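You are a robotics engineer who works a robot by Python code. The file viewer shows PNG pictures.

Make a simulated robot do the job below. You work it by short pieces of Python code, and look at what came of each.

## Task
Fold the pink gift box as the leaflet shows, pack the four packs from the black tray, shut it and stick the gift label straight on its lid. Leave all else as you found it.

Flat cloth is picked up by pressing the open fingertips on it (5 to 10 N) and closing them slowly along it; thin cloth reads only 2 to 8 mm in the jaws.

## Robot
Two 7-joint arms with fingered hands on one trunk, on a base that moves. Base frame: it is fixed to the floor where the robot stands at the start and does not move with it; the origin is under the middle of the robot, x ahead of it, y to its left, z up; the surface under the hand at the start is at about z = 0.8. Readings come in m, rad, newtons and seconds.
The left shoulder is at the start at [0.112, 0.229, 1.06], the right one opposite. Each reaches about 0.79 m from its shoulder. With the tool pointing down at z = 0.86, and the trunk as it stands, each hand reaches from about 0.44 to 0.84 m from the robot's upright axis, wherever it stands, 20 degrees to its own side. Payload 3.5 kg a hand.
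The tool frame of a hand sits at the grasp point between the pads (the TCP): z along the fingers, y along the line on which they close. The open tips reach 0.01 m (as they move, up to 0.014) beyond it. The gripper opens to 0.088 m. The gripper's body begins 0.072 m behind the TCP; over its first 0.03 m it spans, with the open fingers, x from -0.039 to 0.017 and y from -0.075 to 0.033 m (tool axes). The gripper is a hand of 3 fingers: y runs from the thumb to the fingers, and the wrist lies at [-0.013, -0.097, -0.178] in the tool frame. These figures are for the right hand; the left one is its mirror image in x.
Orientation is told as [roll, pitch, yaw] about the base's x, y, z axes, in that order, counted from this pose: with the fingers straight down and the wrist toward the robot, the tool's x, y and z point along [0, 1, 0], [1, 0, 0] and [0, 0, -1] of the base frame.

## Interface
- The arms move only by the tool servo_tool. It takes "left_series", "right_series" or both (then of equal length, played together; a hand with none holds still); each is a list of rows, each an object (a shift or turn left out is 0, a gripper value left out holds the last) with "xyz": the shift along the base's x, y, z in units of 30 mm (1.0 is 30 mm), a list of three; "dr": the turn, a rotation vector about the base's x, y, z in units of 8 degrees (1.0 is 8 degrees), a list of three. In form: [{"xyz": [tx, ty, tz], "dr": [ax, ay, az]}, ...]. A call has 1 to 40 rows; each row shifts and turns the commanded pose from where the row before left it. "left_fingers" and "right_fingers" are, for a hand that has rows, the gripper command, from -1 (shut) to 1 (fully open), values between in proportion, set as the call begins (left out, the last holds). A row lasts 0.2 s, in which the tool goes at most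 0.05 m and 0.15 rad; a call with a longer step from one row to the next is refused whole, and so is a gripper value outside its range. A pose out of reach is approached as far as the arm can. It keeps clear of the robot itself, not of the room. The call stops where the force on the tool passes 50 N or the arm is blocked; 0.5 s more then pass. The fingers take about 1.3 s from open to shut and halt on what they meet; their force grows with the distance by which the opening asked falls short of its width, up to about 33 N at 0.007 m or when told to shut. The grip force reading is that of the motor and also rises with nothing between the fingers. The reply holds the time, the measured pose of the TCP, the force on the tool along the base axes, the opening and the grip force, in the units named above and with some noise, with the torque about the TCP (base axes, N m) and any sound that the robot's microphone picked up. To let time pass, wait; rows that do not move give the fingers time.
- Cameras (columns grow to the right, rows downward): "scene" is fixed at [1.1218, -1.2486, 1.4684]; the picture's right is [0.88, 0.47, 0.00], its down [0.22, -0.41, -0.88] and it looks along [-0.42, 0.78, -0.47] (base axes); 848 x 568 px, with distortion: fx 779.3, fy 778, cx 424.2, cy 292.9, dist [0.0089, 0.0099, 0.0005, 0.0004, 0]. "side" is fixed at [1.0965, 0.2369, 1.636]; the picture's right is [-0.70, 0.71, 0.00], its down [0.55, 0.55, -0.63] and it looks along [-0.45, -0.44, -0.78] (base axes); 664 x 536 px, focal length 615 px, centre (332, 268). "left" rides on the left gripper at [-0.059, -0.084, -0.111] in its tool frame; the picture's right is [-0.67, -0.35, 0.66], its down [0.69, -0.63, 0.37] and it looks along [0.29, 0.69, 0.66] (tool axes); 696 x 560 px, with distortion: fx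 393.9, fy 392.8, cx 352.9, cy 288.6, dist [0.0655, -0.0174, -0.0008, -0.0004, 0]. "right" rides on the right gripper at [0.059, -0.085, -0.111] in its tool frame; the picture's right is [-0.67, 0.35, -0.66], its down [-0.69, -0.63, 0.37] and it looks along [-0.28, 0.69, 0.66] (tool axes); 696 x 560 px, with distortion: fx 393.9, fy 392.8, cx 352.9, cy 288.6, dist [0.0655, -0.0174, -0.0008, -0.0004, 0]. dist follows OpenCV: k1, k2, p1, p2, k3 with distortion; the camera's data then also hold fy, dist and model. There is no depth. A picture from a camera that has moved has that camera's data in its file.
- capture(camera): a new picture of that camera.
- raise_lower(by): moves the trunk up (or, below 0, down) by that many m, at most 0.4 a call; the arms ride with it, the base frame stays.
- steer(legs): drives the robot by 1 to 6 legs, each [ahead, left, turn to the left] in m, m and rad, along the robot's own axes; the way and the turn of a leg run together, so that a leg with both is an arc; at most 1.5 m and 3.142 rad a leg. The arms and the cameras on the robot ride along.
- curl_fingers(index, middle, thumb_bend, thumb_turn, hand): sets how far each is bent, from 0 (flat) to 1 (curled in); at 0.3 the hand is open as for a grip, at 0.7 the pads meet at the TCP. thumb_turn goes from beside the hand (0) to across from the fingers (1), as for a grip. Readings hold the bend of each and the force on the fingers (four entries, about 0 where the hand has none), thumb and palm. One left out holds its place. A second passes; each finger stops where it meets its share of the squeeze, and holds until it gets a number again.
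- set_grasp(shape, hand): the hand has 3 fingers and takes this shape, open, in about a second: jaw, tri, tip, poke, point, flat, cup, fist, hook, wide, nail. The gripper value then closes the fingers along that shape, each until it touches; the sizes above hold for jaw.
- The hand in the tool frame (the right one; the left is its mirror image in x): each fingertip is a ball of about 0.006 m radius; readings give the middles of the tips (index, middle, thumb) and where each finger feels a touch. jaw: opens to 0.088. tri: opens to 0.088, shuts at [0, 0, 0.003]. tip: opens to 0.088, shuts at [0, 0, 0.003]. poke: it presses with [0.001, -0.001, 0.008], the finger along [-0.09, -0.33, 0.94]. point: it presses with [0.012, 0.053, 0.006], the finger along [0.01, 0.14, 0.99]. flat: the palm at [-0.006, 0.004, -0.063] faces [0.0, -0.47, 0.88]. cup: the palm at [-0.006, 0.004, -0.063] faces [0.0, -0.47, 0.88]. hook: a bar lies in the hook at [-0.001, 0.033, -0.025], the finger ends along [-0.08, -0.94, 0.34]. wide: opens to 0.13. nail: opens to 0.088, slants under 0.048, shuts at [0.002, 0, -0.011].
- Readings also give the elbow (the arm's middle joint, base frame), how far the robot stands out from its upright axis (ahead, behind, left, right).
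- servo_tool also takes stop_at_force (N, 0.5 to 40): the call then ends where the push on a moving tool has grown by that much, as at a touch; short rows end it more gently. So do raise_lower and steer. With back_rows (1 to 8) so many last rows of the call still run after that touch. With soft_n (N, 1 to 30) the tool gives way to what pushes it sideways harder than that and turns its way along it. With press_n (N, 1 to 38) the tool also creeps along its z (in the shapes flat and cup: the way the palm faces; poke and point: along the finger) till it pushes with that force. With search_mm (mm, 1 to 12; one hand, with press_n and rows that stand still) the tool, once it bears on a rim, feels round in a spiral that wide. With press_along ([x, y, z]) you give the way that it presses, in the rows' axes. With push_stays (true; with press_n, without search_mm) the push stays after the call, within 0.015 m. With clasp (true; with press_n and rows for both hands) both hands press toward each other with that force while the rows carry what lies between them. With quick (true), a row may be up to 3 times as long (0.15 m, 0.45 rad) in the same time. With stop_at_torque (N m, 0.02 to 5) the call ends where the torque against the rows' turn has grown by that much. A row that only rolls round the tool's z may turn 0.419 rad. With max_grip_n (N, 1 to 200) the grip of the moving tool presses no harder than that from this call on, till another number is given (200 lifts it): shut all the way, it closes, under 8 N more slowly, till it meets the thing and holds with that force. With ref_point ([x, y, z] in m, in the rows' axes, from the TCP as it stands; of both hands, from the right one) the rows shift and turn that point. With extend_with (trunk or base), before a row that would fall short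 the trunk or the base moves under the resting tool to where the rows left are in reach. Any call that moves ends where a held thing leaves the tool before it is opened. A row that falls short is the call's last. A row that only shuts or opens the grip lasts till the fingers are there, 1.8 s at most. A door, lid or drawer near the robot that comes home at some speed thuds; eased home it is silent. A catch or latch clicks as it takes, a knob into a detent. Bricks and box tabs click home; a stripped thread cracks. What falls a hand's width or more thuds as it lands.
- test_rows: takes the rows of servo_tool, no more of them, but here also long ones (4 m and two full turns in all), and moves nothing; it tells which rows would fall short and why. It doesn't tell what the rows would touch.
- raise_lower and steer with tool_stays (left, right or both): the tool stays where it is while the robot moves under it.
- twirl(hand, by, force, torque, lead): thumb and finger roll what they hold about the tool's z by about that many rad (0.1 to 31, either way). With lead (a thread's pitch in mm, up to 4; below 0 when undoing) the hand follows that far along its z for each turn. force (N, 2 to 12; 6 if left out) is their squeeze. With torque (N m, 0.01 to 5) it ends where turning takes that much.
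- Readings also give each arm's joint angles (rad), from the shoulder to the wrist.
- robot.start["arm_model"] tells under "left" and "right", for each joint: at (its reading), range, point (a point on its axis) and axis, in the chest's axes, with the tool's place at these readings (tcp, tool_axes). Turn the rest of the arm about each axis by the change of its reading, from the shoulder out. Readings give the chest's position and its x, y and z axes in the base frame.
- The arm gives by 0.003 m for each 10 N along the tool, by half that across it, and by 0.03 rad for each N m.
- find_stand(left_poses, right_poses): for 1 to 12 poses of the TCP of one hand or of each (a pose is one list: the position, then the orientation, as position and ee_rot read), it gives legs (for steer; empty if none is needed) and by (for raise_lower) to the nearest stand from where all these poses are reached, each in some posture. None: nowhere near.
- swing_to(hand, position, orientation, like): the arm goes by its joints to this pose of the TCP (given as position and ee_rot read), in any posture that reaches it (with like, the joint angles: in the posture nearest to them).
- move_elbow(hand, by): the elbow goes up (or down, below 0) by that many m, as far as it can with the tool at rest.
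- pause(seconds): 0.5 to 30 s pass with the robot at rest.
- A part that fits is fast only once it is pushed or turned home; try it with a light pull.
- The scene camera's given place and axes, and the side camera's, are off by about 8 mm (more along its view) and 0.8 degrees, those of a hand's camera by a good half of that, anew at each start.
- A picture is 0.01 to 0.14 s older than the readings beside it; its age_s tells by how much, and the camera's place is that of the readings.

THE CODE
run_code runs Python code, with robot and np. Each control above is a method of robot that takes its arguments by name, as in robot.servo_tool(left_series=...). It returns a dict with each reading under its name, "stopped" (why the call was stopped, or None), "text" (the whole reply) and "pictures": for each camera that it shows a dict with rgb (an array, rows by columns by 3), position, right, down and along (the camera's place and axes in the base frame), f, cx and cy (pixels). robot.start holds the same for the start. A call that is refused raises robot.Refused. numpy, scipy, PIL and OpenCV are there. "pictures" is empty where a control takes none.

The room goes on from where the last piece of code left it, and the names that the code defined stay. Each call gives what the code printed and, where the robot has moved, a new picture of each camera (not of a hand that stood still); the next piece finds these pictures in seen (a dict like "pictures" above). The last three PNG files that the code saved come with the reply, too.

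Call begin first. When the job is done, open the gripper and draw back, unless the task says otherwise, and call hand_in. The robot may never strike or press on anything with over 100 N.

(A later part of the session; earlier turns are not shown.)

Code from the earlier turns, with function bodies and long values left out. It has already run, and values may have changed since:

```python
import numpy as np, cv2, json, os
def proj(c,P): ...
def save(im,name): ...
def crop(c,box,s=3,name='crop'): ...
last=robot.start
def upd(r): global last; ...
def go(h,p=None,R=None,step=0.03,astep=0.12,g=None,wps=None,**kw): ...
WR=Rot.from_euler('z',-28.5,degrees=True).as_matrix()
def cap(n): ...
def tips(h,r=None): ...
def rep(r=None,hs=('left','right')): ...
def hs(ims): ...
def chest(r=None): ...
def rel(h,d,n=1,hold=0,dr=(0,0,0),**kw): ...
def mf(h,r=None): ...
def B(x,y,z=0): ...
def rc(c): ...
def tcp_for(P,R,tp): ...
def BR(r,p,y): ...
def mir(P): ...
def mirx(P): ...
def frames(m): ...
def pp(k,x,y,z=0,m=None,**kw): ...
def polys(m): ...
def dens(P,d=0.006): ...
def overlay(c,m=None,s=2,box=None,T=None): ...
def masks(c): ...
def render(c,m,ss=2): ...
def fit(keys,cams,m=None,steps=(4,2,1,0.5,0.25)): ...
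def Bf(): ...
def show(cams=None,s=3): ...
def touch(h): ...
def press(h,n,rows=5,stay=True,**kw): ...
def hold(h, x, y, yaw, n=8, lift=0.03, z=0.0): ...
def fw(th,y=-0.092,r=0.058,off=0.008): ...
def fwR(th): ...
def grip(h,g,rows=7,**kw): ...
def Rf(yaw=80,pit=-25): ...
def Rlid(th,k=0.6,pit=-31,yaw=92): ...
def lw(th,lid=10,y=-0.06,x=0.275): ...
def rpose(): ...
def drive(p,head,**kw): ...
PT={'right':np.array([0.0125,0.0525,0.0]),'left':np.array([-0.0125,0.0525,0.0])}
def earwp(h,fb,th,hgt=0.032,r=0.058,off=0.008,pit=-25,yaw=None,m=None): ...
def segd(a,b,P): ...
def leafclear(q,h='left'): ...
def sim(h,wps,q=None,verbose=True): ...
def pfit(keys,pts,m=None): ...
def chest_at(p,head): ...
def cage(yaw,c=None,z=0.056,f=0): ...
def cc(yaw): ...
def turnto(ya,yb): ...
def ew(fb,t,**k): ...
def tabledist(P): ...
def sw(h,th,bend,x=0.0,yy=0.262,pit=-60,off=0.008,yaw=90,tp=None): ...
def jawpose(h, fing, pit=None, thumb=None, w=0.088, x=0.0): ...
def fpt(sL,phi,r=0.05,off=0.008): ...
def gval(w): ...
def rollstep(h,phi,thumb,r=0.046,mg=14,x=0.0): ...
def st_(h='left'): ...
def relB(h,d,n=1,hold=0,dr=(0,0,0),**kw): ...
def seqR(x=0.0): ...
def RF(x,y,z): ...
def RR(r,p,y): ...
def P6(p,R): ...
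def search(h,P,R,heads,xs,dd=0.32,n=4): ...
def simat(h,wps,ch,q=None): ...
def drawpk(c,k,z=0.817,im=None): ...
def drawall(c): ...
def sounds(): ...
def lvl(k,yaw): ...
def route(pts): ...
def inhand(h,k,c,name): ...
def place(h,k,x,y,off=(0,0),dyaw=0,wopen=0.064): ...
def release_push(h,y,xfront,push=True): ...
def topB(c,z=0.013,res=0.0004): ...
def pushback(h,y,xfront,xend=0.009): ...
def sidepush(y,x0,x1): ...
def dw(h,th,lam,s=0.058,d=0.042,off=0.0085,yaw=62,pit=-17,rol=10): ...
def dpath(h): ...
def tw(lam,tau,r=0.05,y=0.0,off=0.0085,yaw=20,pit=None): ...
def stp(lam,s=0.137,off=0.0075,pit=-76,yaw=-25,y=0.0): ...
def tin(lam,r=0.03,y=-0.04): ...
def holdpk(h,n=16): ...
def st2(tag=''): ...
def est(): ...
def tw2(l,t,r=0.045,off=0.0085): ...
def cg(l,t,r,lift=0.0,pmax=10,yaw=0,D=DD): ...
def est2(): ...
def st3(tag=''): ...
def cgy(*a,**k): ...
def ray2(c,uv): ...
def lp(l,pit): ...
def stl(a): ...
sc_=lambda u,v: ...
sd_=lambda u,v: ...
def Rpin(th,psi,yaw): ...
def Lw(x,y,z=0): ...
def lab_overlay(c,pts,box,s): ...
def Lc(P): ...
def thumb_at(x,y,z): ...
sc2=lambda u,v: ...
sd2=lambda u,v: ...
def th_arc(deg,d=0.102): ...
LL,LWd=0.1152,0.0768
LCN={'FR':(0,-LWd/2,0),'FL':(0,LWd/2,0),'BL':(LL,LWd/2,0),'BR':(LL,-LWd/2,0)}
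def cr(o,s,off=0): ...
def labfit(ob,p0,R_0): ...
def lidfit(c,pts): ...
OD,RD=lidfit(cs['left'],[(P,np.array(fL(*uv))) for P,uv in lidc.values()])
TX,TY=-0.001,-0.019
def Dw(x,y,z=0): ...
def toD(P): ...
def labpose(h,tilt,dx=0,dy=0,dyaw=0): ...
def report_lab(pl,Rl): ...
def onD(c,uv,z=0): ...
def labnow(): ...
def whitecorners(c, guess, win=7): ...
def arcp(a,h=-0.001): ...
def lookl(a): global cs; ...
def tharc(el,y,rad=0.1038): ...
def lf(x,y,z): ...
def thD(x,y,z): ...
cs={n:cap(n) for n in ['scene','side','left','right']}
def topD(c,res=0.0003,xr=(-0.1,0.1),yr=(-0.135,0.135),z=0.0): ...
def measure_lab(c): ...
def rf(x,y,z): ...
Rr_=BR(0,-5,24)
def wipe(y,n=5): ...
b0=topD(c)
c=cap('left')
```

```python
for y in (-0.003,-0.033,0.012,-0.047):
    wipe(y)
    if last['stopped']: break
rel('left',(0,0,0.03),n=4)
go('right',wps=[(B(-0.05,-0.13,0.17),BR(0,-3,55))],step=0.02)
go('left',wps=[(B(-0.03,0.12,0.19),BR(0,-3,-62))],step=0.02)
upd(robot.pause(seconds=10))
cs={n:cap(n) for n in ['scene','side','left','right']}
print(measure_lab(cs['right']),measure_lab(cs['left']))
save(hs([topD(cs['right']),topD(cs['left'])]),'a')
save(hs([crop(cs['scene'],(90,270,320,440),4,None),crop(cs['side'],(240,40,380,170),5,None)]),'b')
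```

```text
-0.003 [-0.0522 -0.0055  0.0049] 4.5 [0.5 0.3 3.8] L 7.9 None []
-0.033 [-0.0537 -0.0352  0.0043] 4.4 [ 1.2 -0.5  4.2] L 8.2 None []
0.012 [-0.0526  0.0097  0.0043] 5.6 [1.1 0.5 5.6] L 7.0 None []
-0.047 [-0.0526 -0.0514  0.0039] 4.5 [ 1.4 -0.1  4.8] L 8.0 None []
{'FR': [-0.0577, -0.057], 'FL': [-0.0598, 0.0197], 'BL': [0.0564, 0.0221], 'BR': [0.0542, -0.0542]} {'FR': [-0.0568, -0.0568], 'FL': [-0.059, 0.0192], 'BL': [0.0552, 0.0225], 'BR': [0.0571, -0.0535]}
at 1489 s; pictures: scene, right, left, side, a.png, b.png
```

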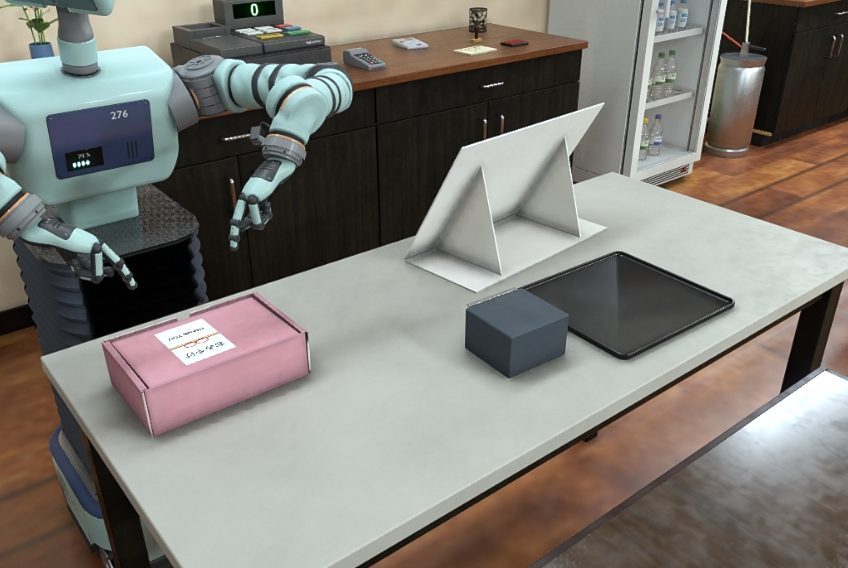

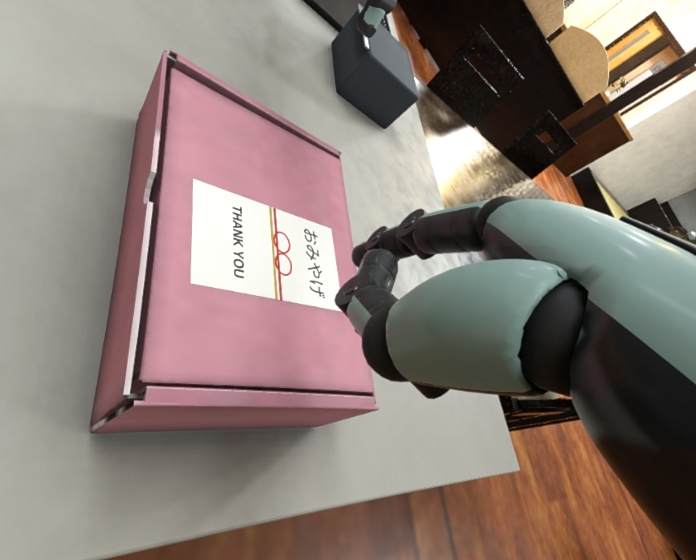

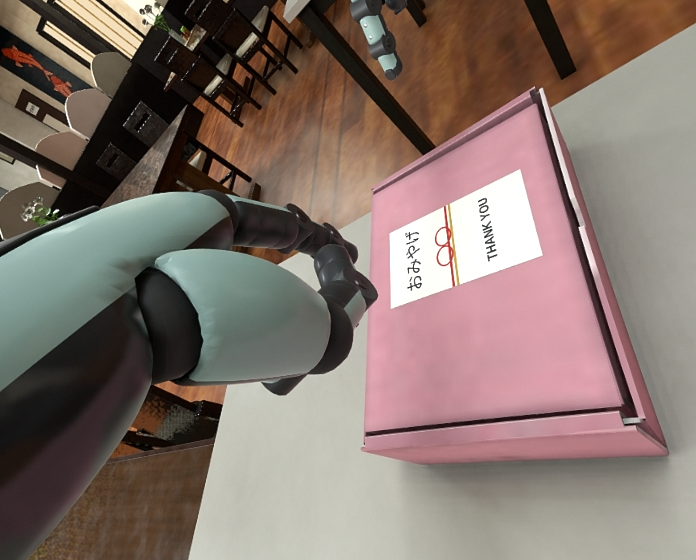

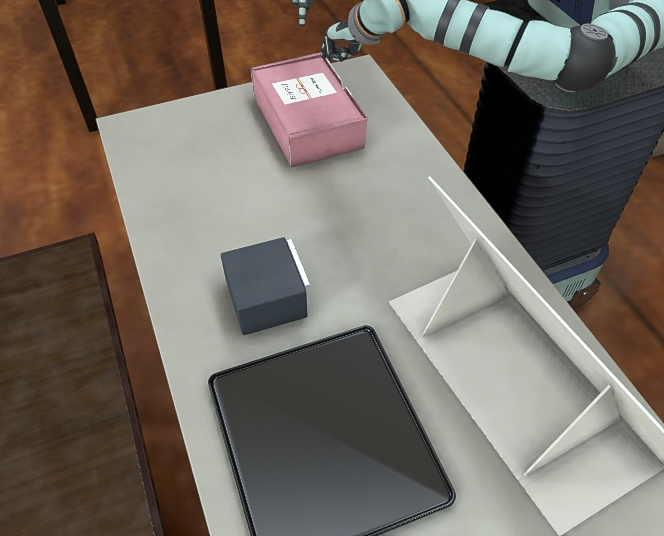

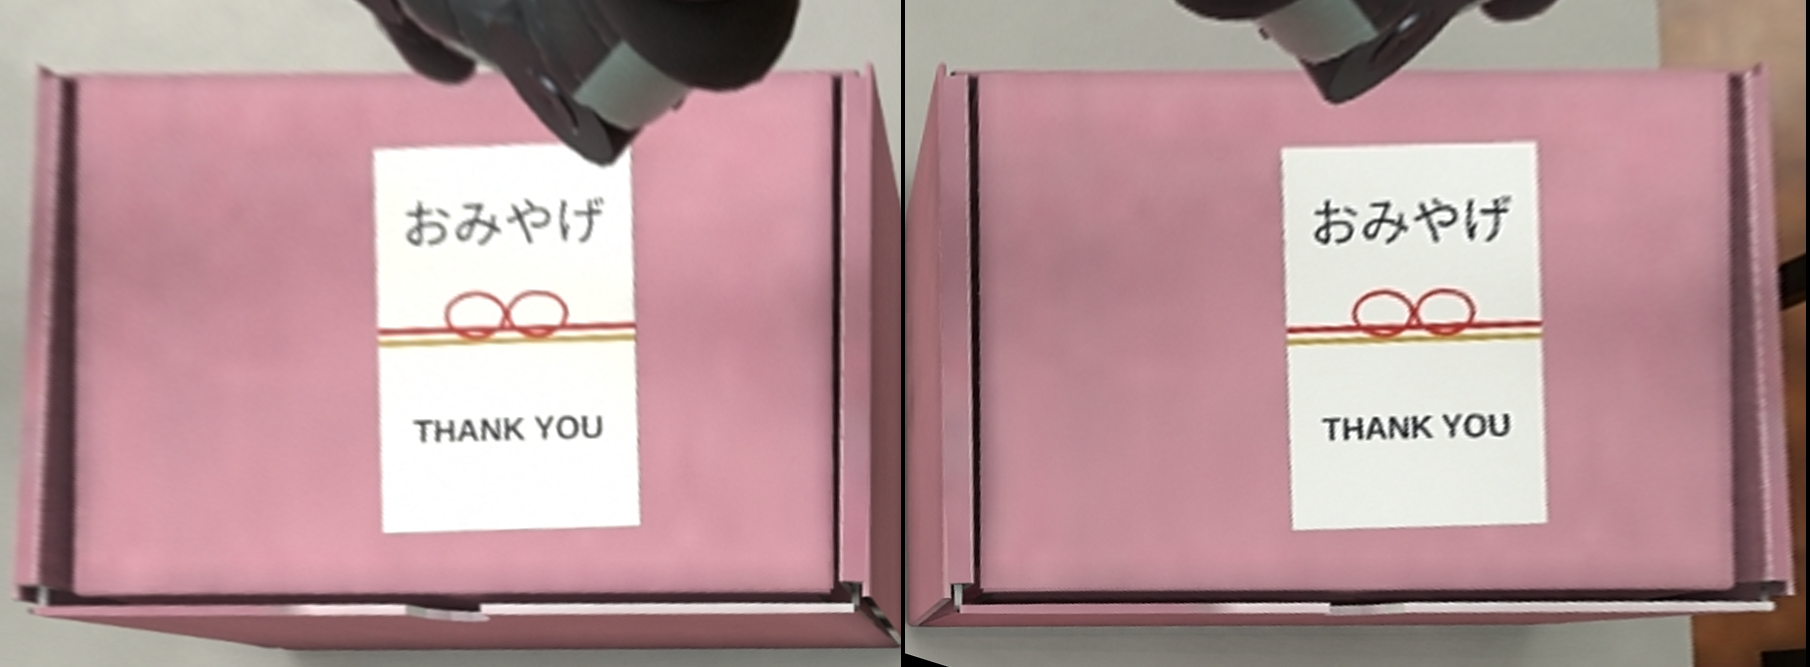

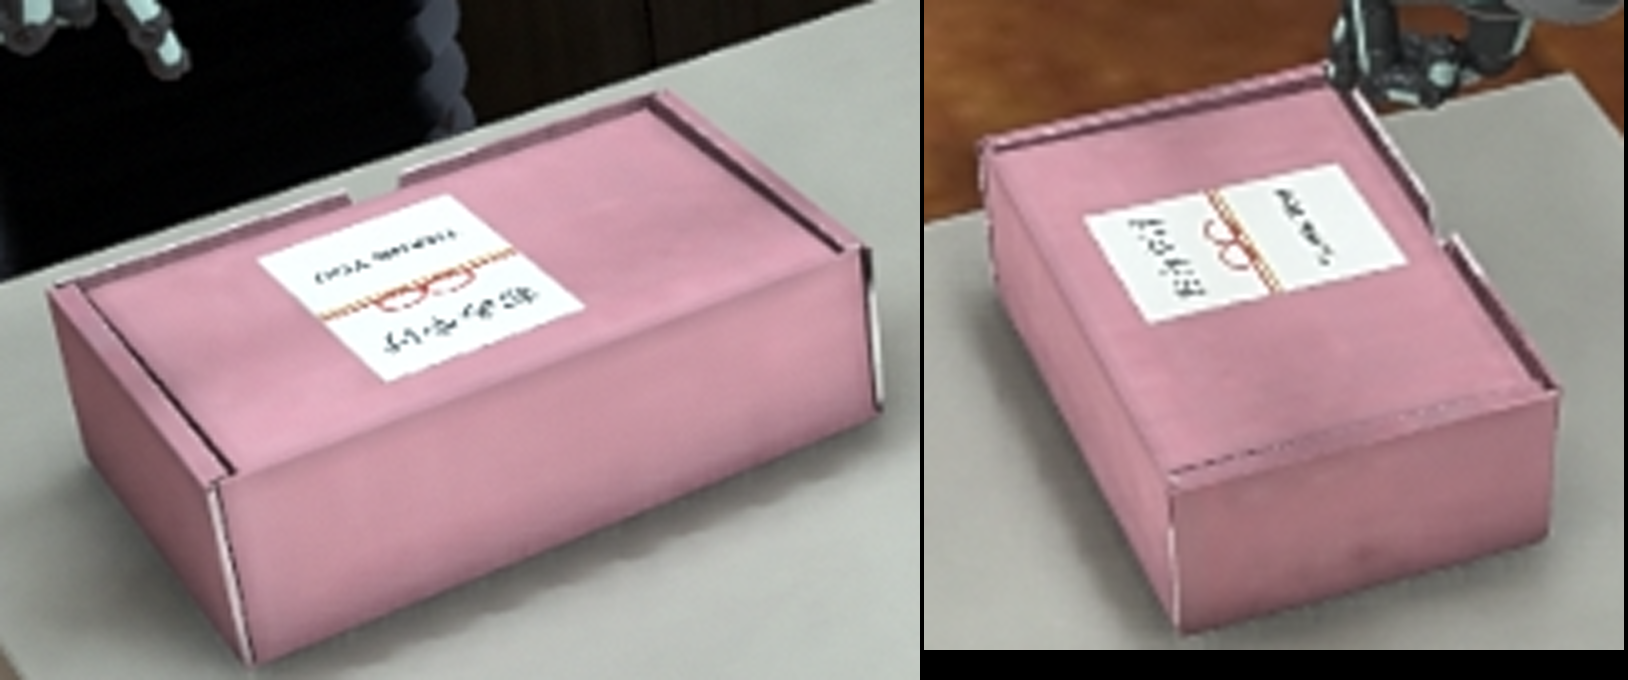

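```python
Rr_=BR(0,-5,45)
go('right',wps=[rf(0.03,-0.09,0.04),rf(0.03,-0.09,0.009)],step=0.015)
press('right',6,rows=7,press_along=[0,0,-1])
go('left',wps=[lf(0.03,0.04,0.04),lf(0.03,0.036,0.008)],step=0.015)
press('left',2.5,rows=8,stay=False,press_along=[0,0,-1]); print(toD(tips('left'))[0].round(4),last['left_finger forces'][0])
c0=cap('right'); s0=cap('scene')
for i in range(5):
    r=rel('left',RD@np.array([0,-0.0035,0]),n=3,hold=1,press_n=2.5,press_along=[0,0,-1])
    print(toD(tips('left'))[0].round(4),last['left_finger forces'][0],(np.array(last['left_wrist_force'])@WR@RD).round(1),r['stopped'],sounds())
    if toD(tips('left'))[0][1]<0.019: break
rel('left',(0,0,0.03),n=3)
c1=cap('right'); s1=cap('scene')
save(hs([topD(c0),topD(c1)]),'a')
for s_ in (s0,s1): print(measure_lab(s_))
```

```text
[0.0299 0.0368 0.0049] 1.8
[0.0305 0.0358 0.0046] 3.2 [0.5 1.7 2.6] None []
[0.0309 0.0281 0.0044] 3.4 [0.1 1.9 2.7] None []
[0.0301 0.0257 0.0045] 2.2 [-0.1  1.1  2.8] None []
[0.0298 0.024  0.0046] 3.1 [-0.3  1.3  2.4] None []
[0.0285 0.017  0.0062] 1.6 [-0.7  0.9  1.3] None []
{'FR': [-0.0593, -0.0576], 'FL': [-0.0615, 0.0191], 'BL': [0.0539, 0.0222], 'BR': [0.0563, -0.0543]}
{'FR': [-0.0592, -0.0576], 'FL': [-0.0616, 0.0194], 'BL': [0.0534, 0.0221], 'BR': [0.0563, -0.0545]}
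at 1506 s; pictures: scene, right, left, side, a.png
```

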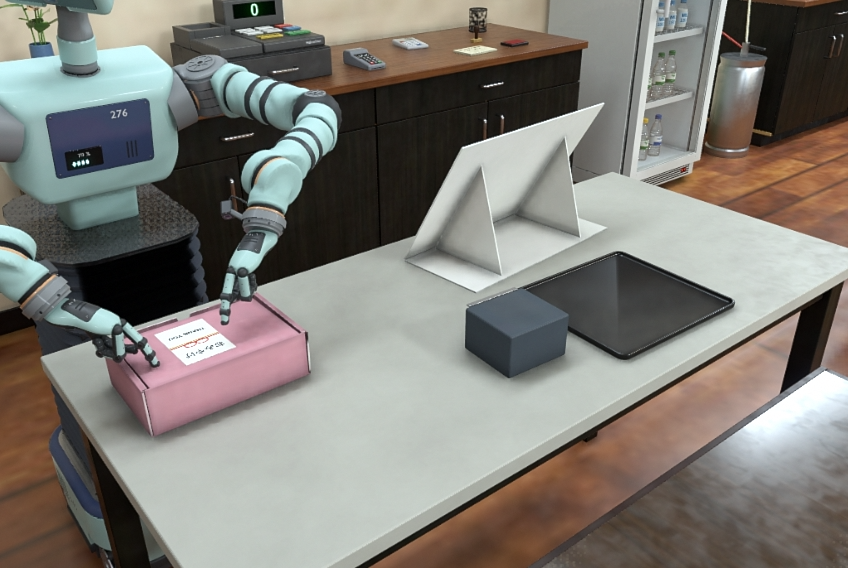

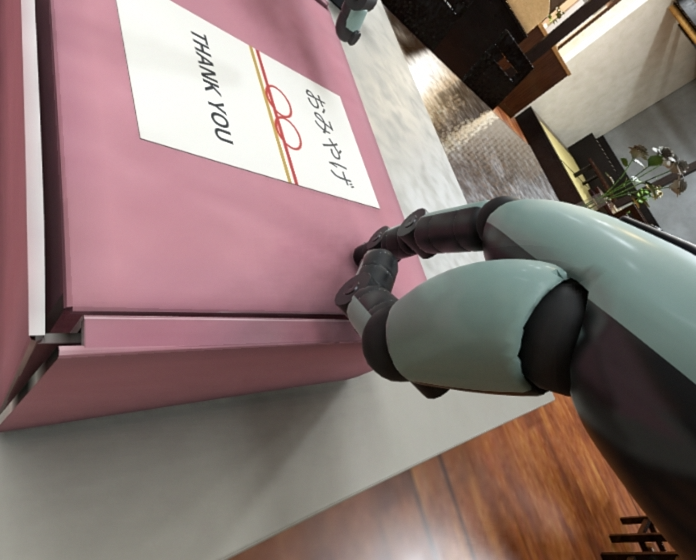

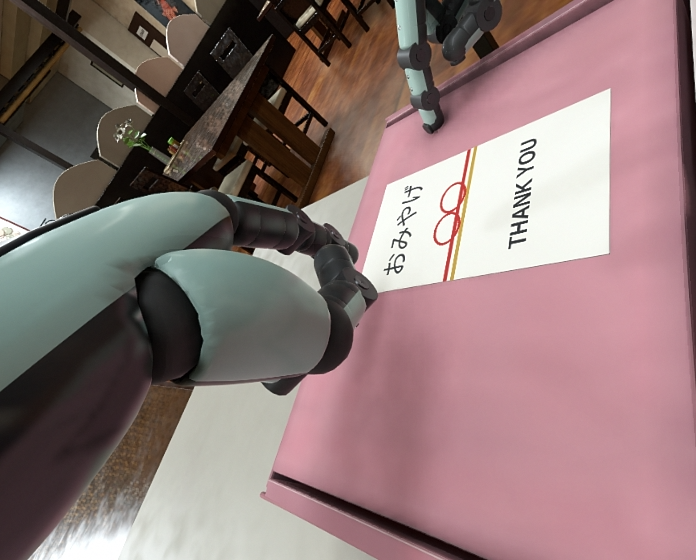

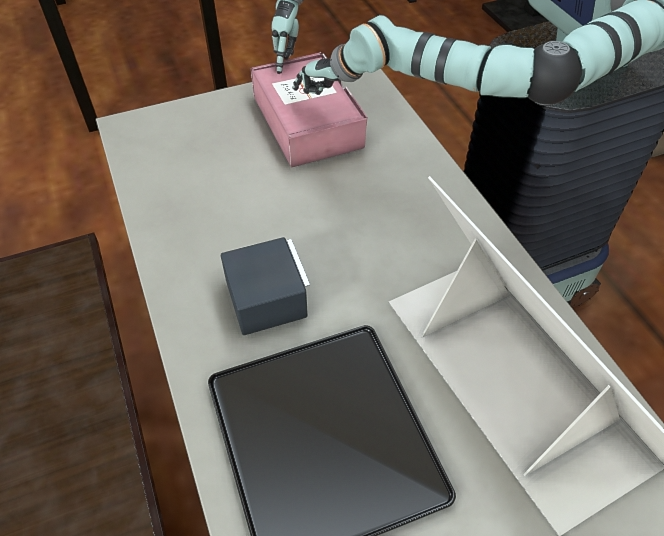

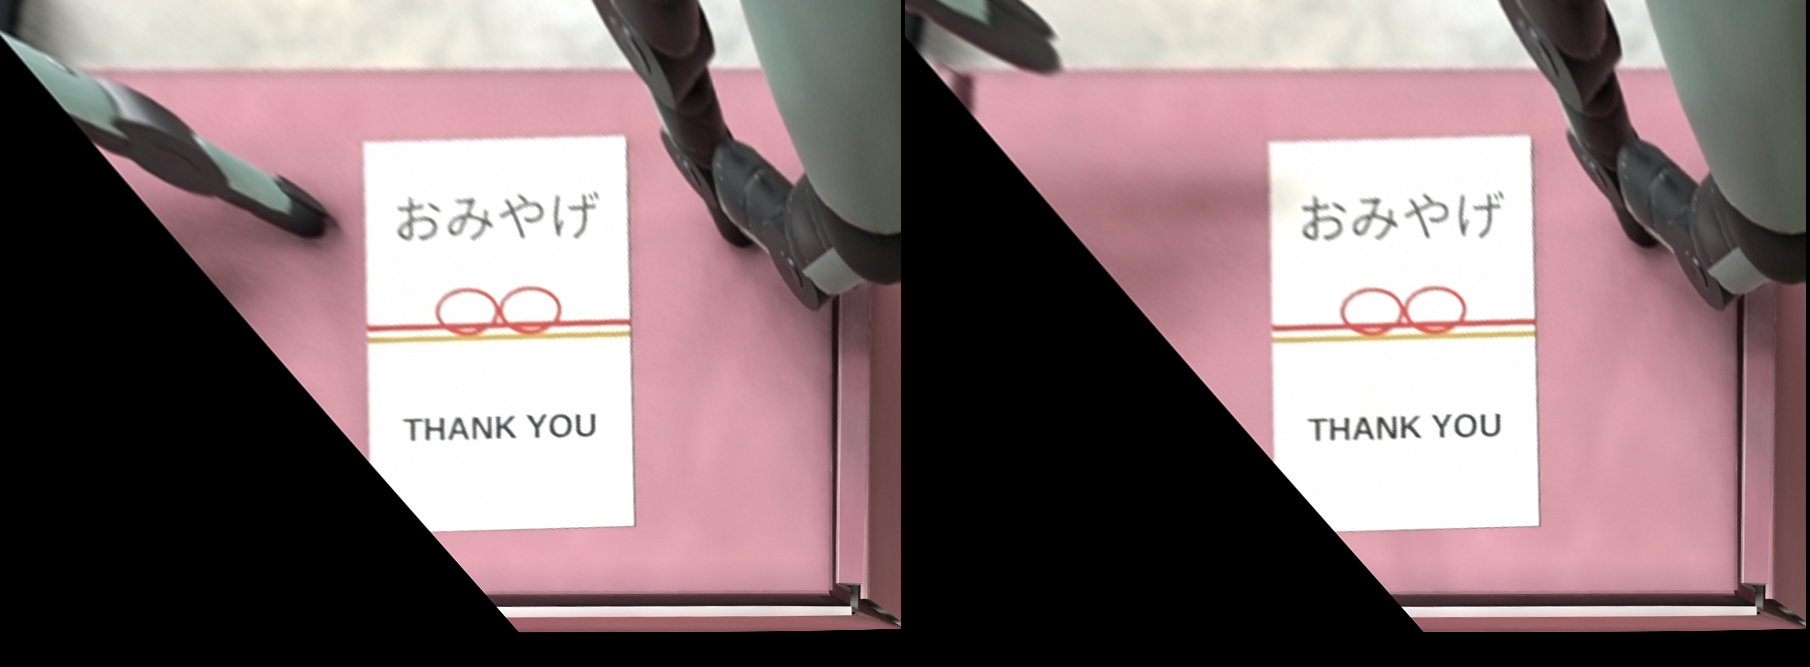

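```python
go('left',wps=[(B(-0.05,0.15,0.20),BR(0,-10,-50))],step=0.02)
rel('right',(0,0,0.025),n=3)
Rr_=BR(0,-5,24)
for x,y in [(0.047,-0.045),(0.046,0.013),(-0.001,-0.017),(-0.05,0.011),(-0.049,-0.048)]:
    go('right',wps=[rf(x,y,0.025),rf(x,y,0.007)],step=0.015)
    press('right',10,rows=8,stay=False,press_along=[0,0,-1]); print(toD(tips('right'))[0].round(4),last['right_finger forces'][0],last['stopped'],sounds())
    go('right',*rf(x,y,0.025),step=0.01)
go('right',wps=[(B(-0.08,-0.13,0.2),BR(0,-15,40))],step=0.02)
cs={n:cap(n) for n in ['scene','side']}
def blend(n):
    a=robot.start['pictures'][n]['rgb']; b=cs[n]['rgb']
    return np.dstack([cv2.cvtColor(a,cv2.COLOR_RGB2GRAY),cv2.cvtColor(b,cv2.COLOR_RGB2GRAY),cv2.cvtColor(b,cv2.COLOR_RGB2GRAY)])
save(crop(blend('scene'),(0,0,848,568),2,None),'a'); save(crop(blend('side'),(0,0,664,536),2,None),'b')
```

```text
[ 0.0498 -0.0463  0.0041] 10.0 None []
[0.0492 0.0115 0.0039] 9.0 None []
[-0.002  -0.018   0.0019] 10.3 None []
[-0.0484  0.0118  0.0033] 9.7 None []
[-0.0474 -0.0479  0.0032] 10.1 None []
at 1535 s; pictures: scene, right, left, side, a.png, b.png
```

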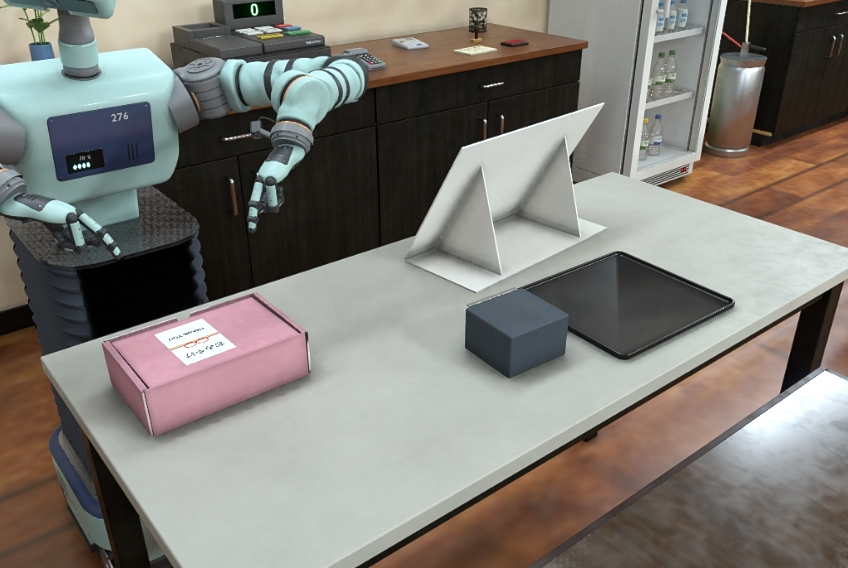

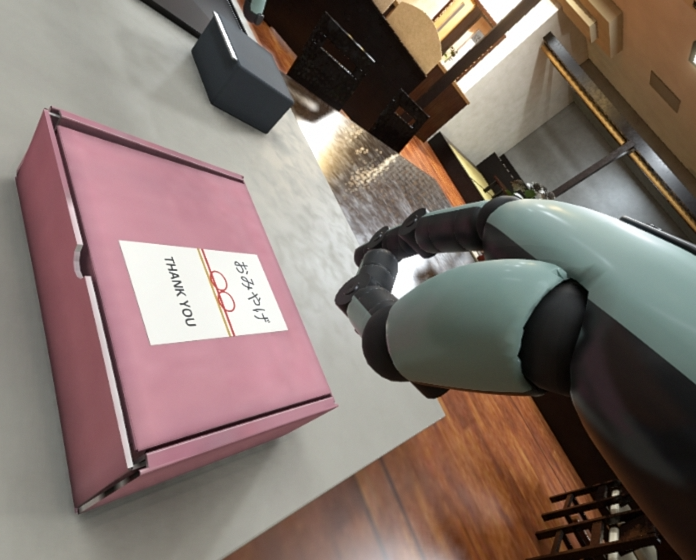

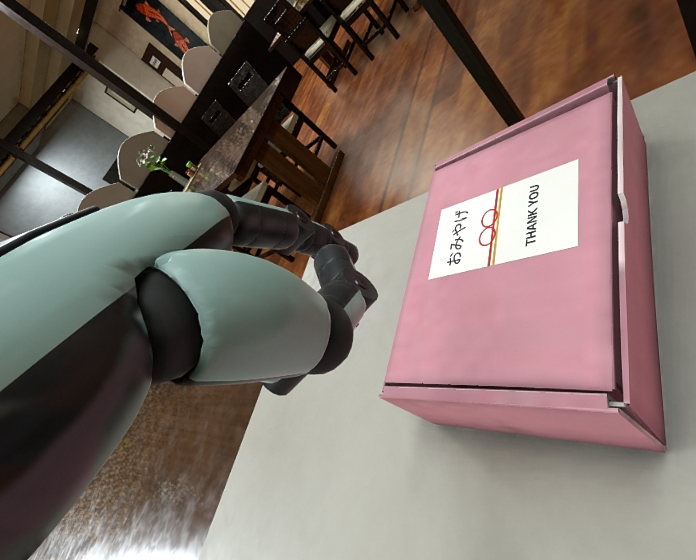

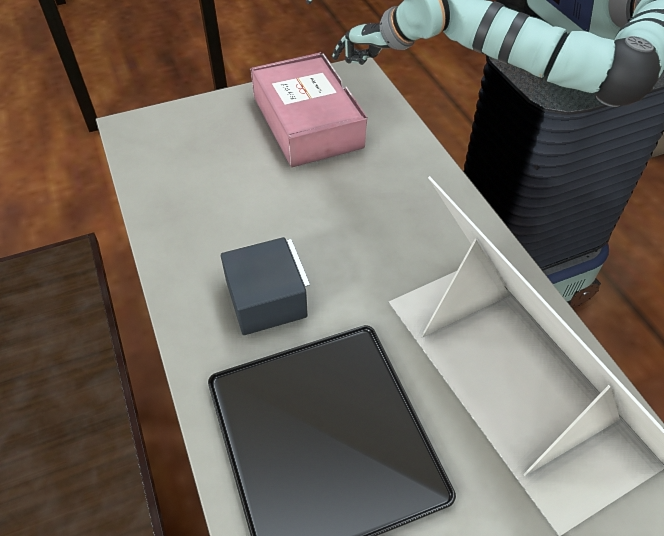

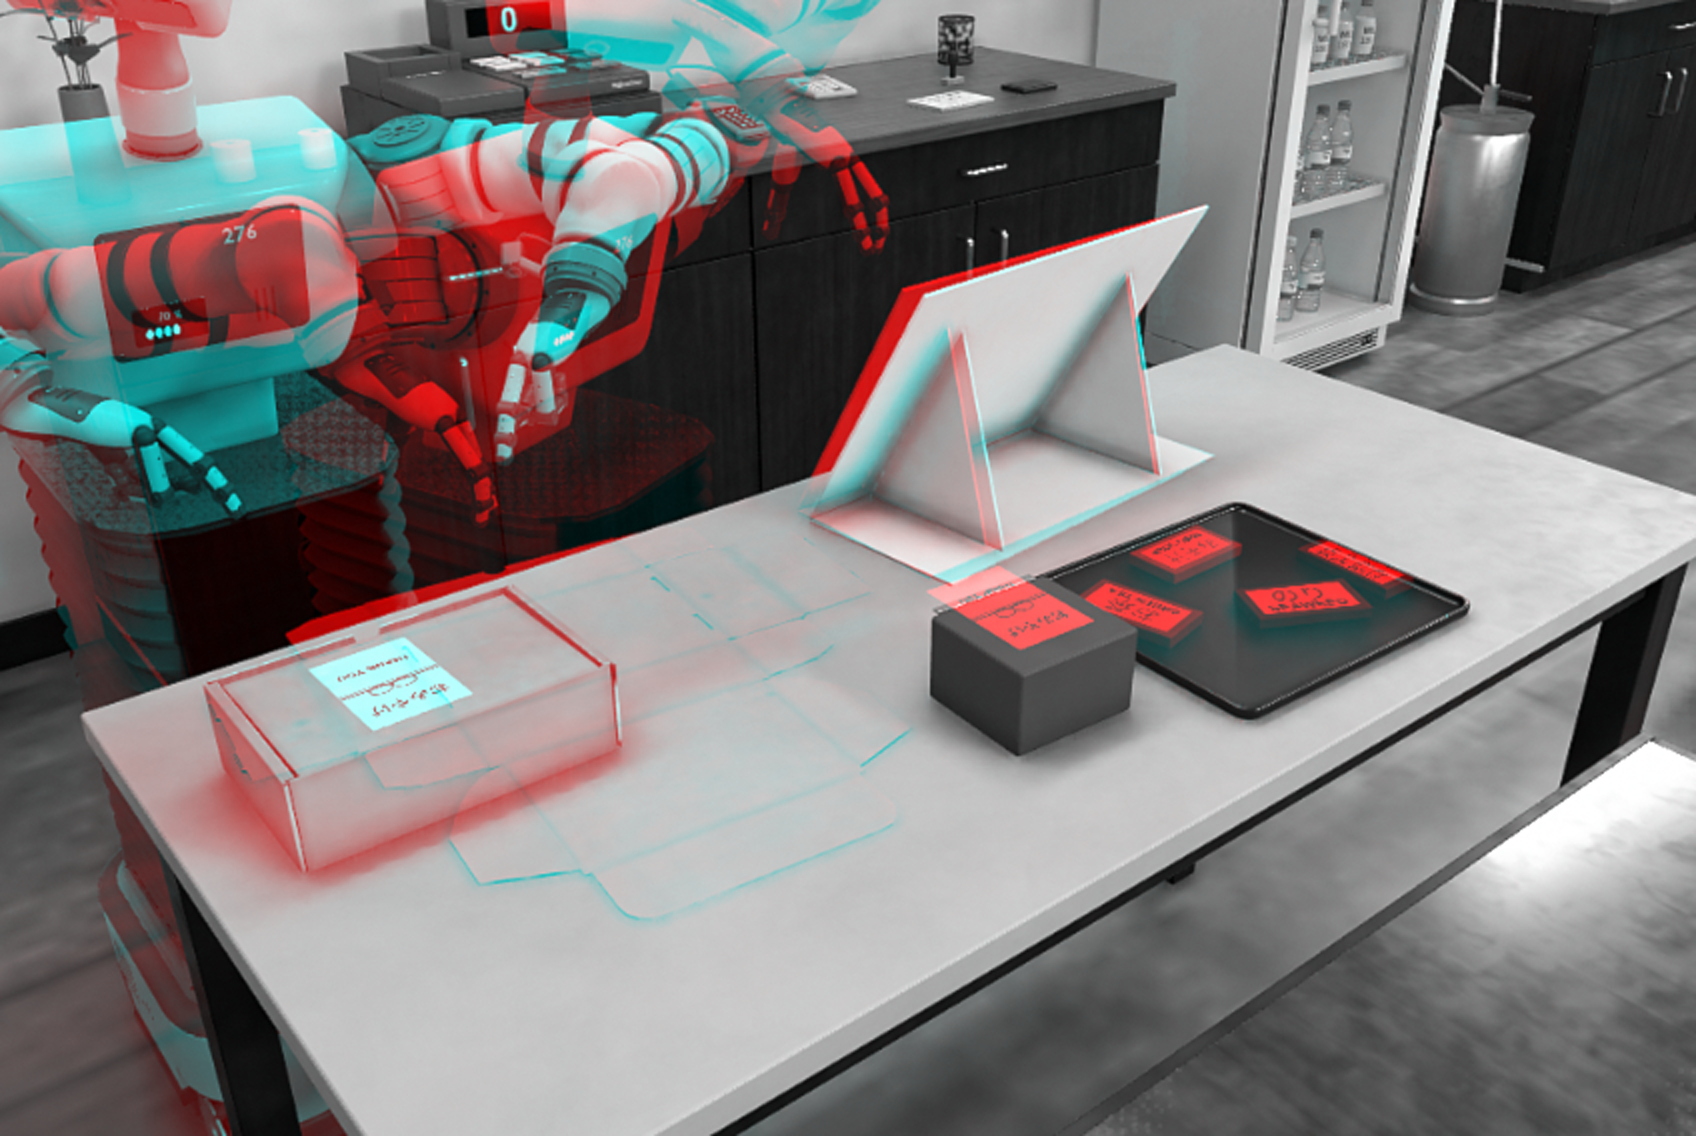

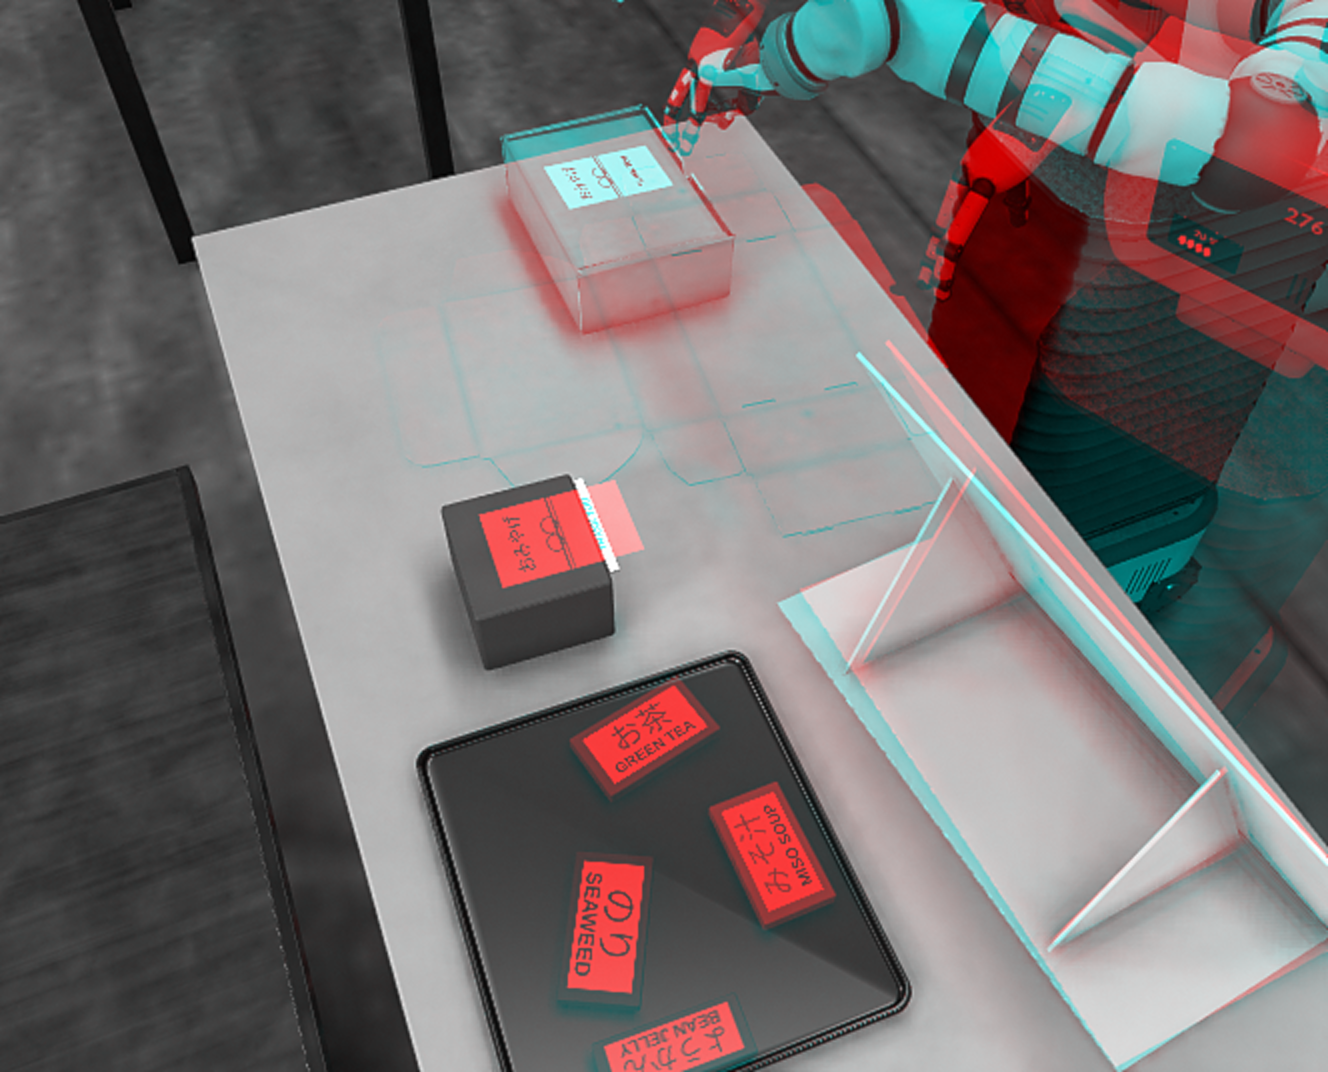

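```python
upd(robot.set_grasp(shape='jaw',hand='left')); upd(robot.set_grasp(shape='jaw',hand='right'))
grip('left',1,4,max_grip_n=200); grip('right',1,4,max_grip_n=200)
s0=cap('scene')
drive((-0.72,-0.185),6)
upd(robot.pause(seconds=30)); upd(robot.pause(seconds=30)); rep(); print(sounds())
cs={n:cap(n) for n in ['scene','side']}
print(measure_lab(s0),measure_lab(cs['scene']))
save(hs([crop(s0,(90,270,320,440),4,None),crop(cs['scene'],(90,270,320,440),4,None)]),'a')
```

```text
robot (array([-0.7176, -0.1852]), np.float64(5.810871312819398)) None
t 1601.9 stopped None
left [-0.1159 -0.033   1.0047] [  0.1  -9.8 -44.6] F [0.4 0.7 0.2] w 0.0822 g 0.1 ff [0.1, 0.0, 0.0, 0.0, 0.0, 0.1] elb [-0.42  0.25  1.13]
right [-0.1172 -0.3124  1.0039] [  0.3 -15.1  45.6] F [0.5 0.1 0.2] w 0.0807 g 0.1 ff [0.0, 0.0, 0.0, 0.0, 0.0, 0.0] elb [-0.42 -0.61  1.23]
  > left_mean force: [-0.02, -0.02, 0.01]
  > right_mean force: [0.0, 0.02, -0.02]
  > stops so far: 1
[]
{'FR': [-0.0592, -0.0576], 'FL': [-0.0614, 0.0195], 'BL': [0.054, 0.0221], 'BR': [0.0565, -0.0543]} {'FR': [-0.0592, -0.0576], 'FL': [-0.0618, 0.0194], 'BL': [0.0541, 0.0223], 'BR': [0.0562, -0.0543]}
at 1602 s; pictures: scene, right, left, side, a.png
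```

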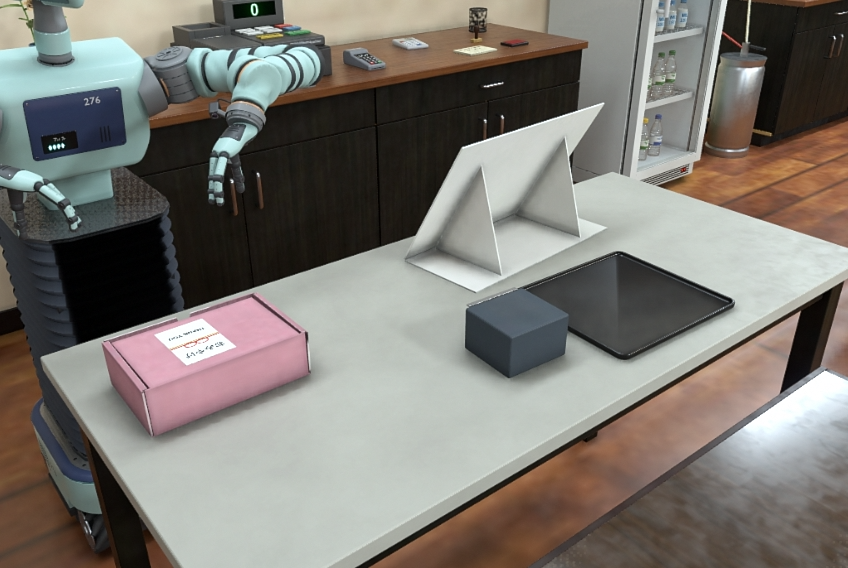

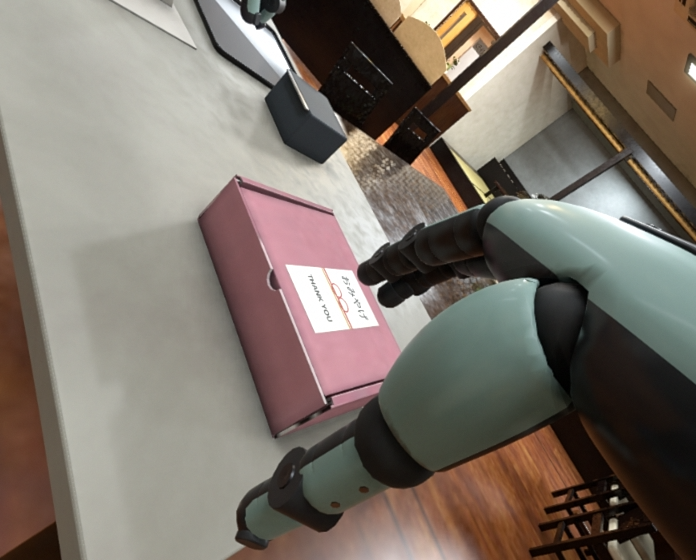

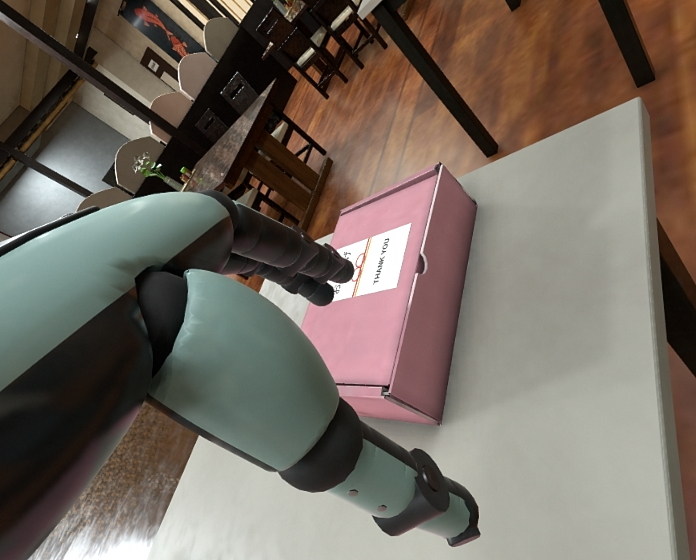

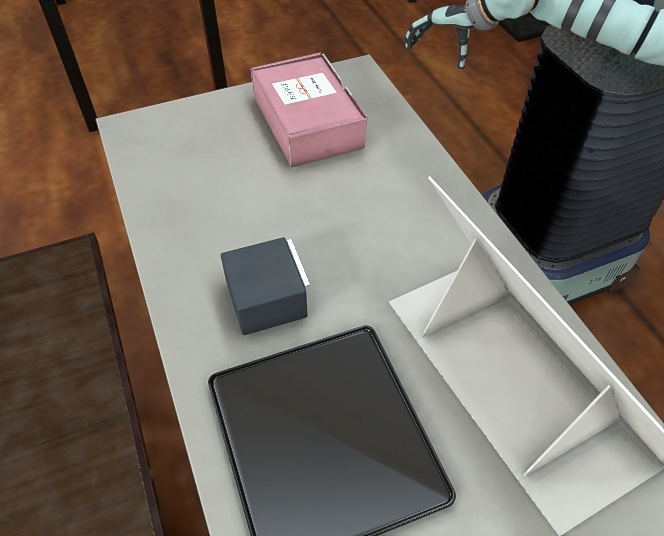

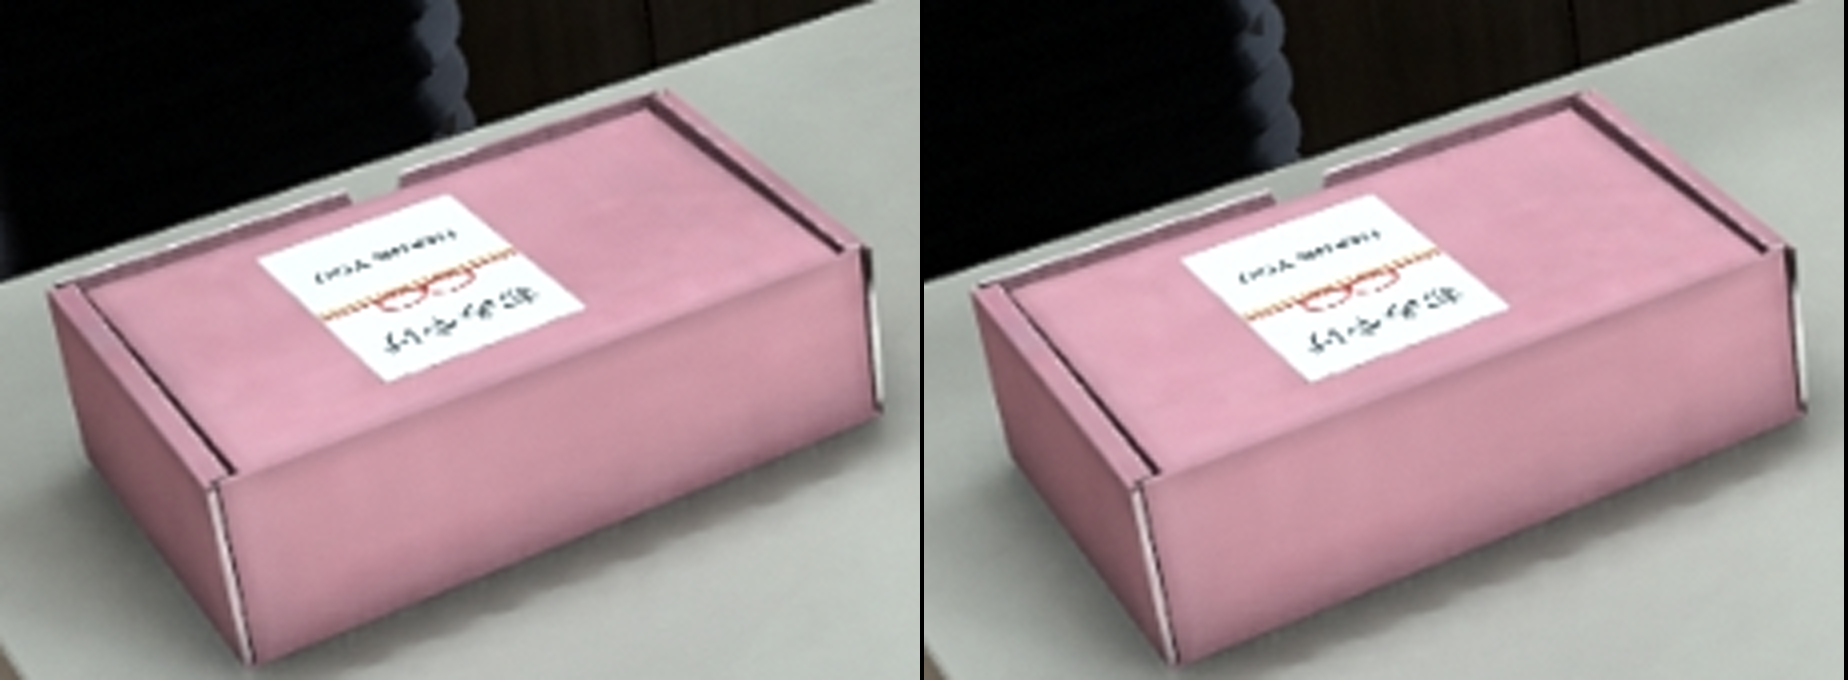

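Request:
hand_in()

```text
Handed in.
```

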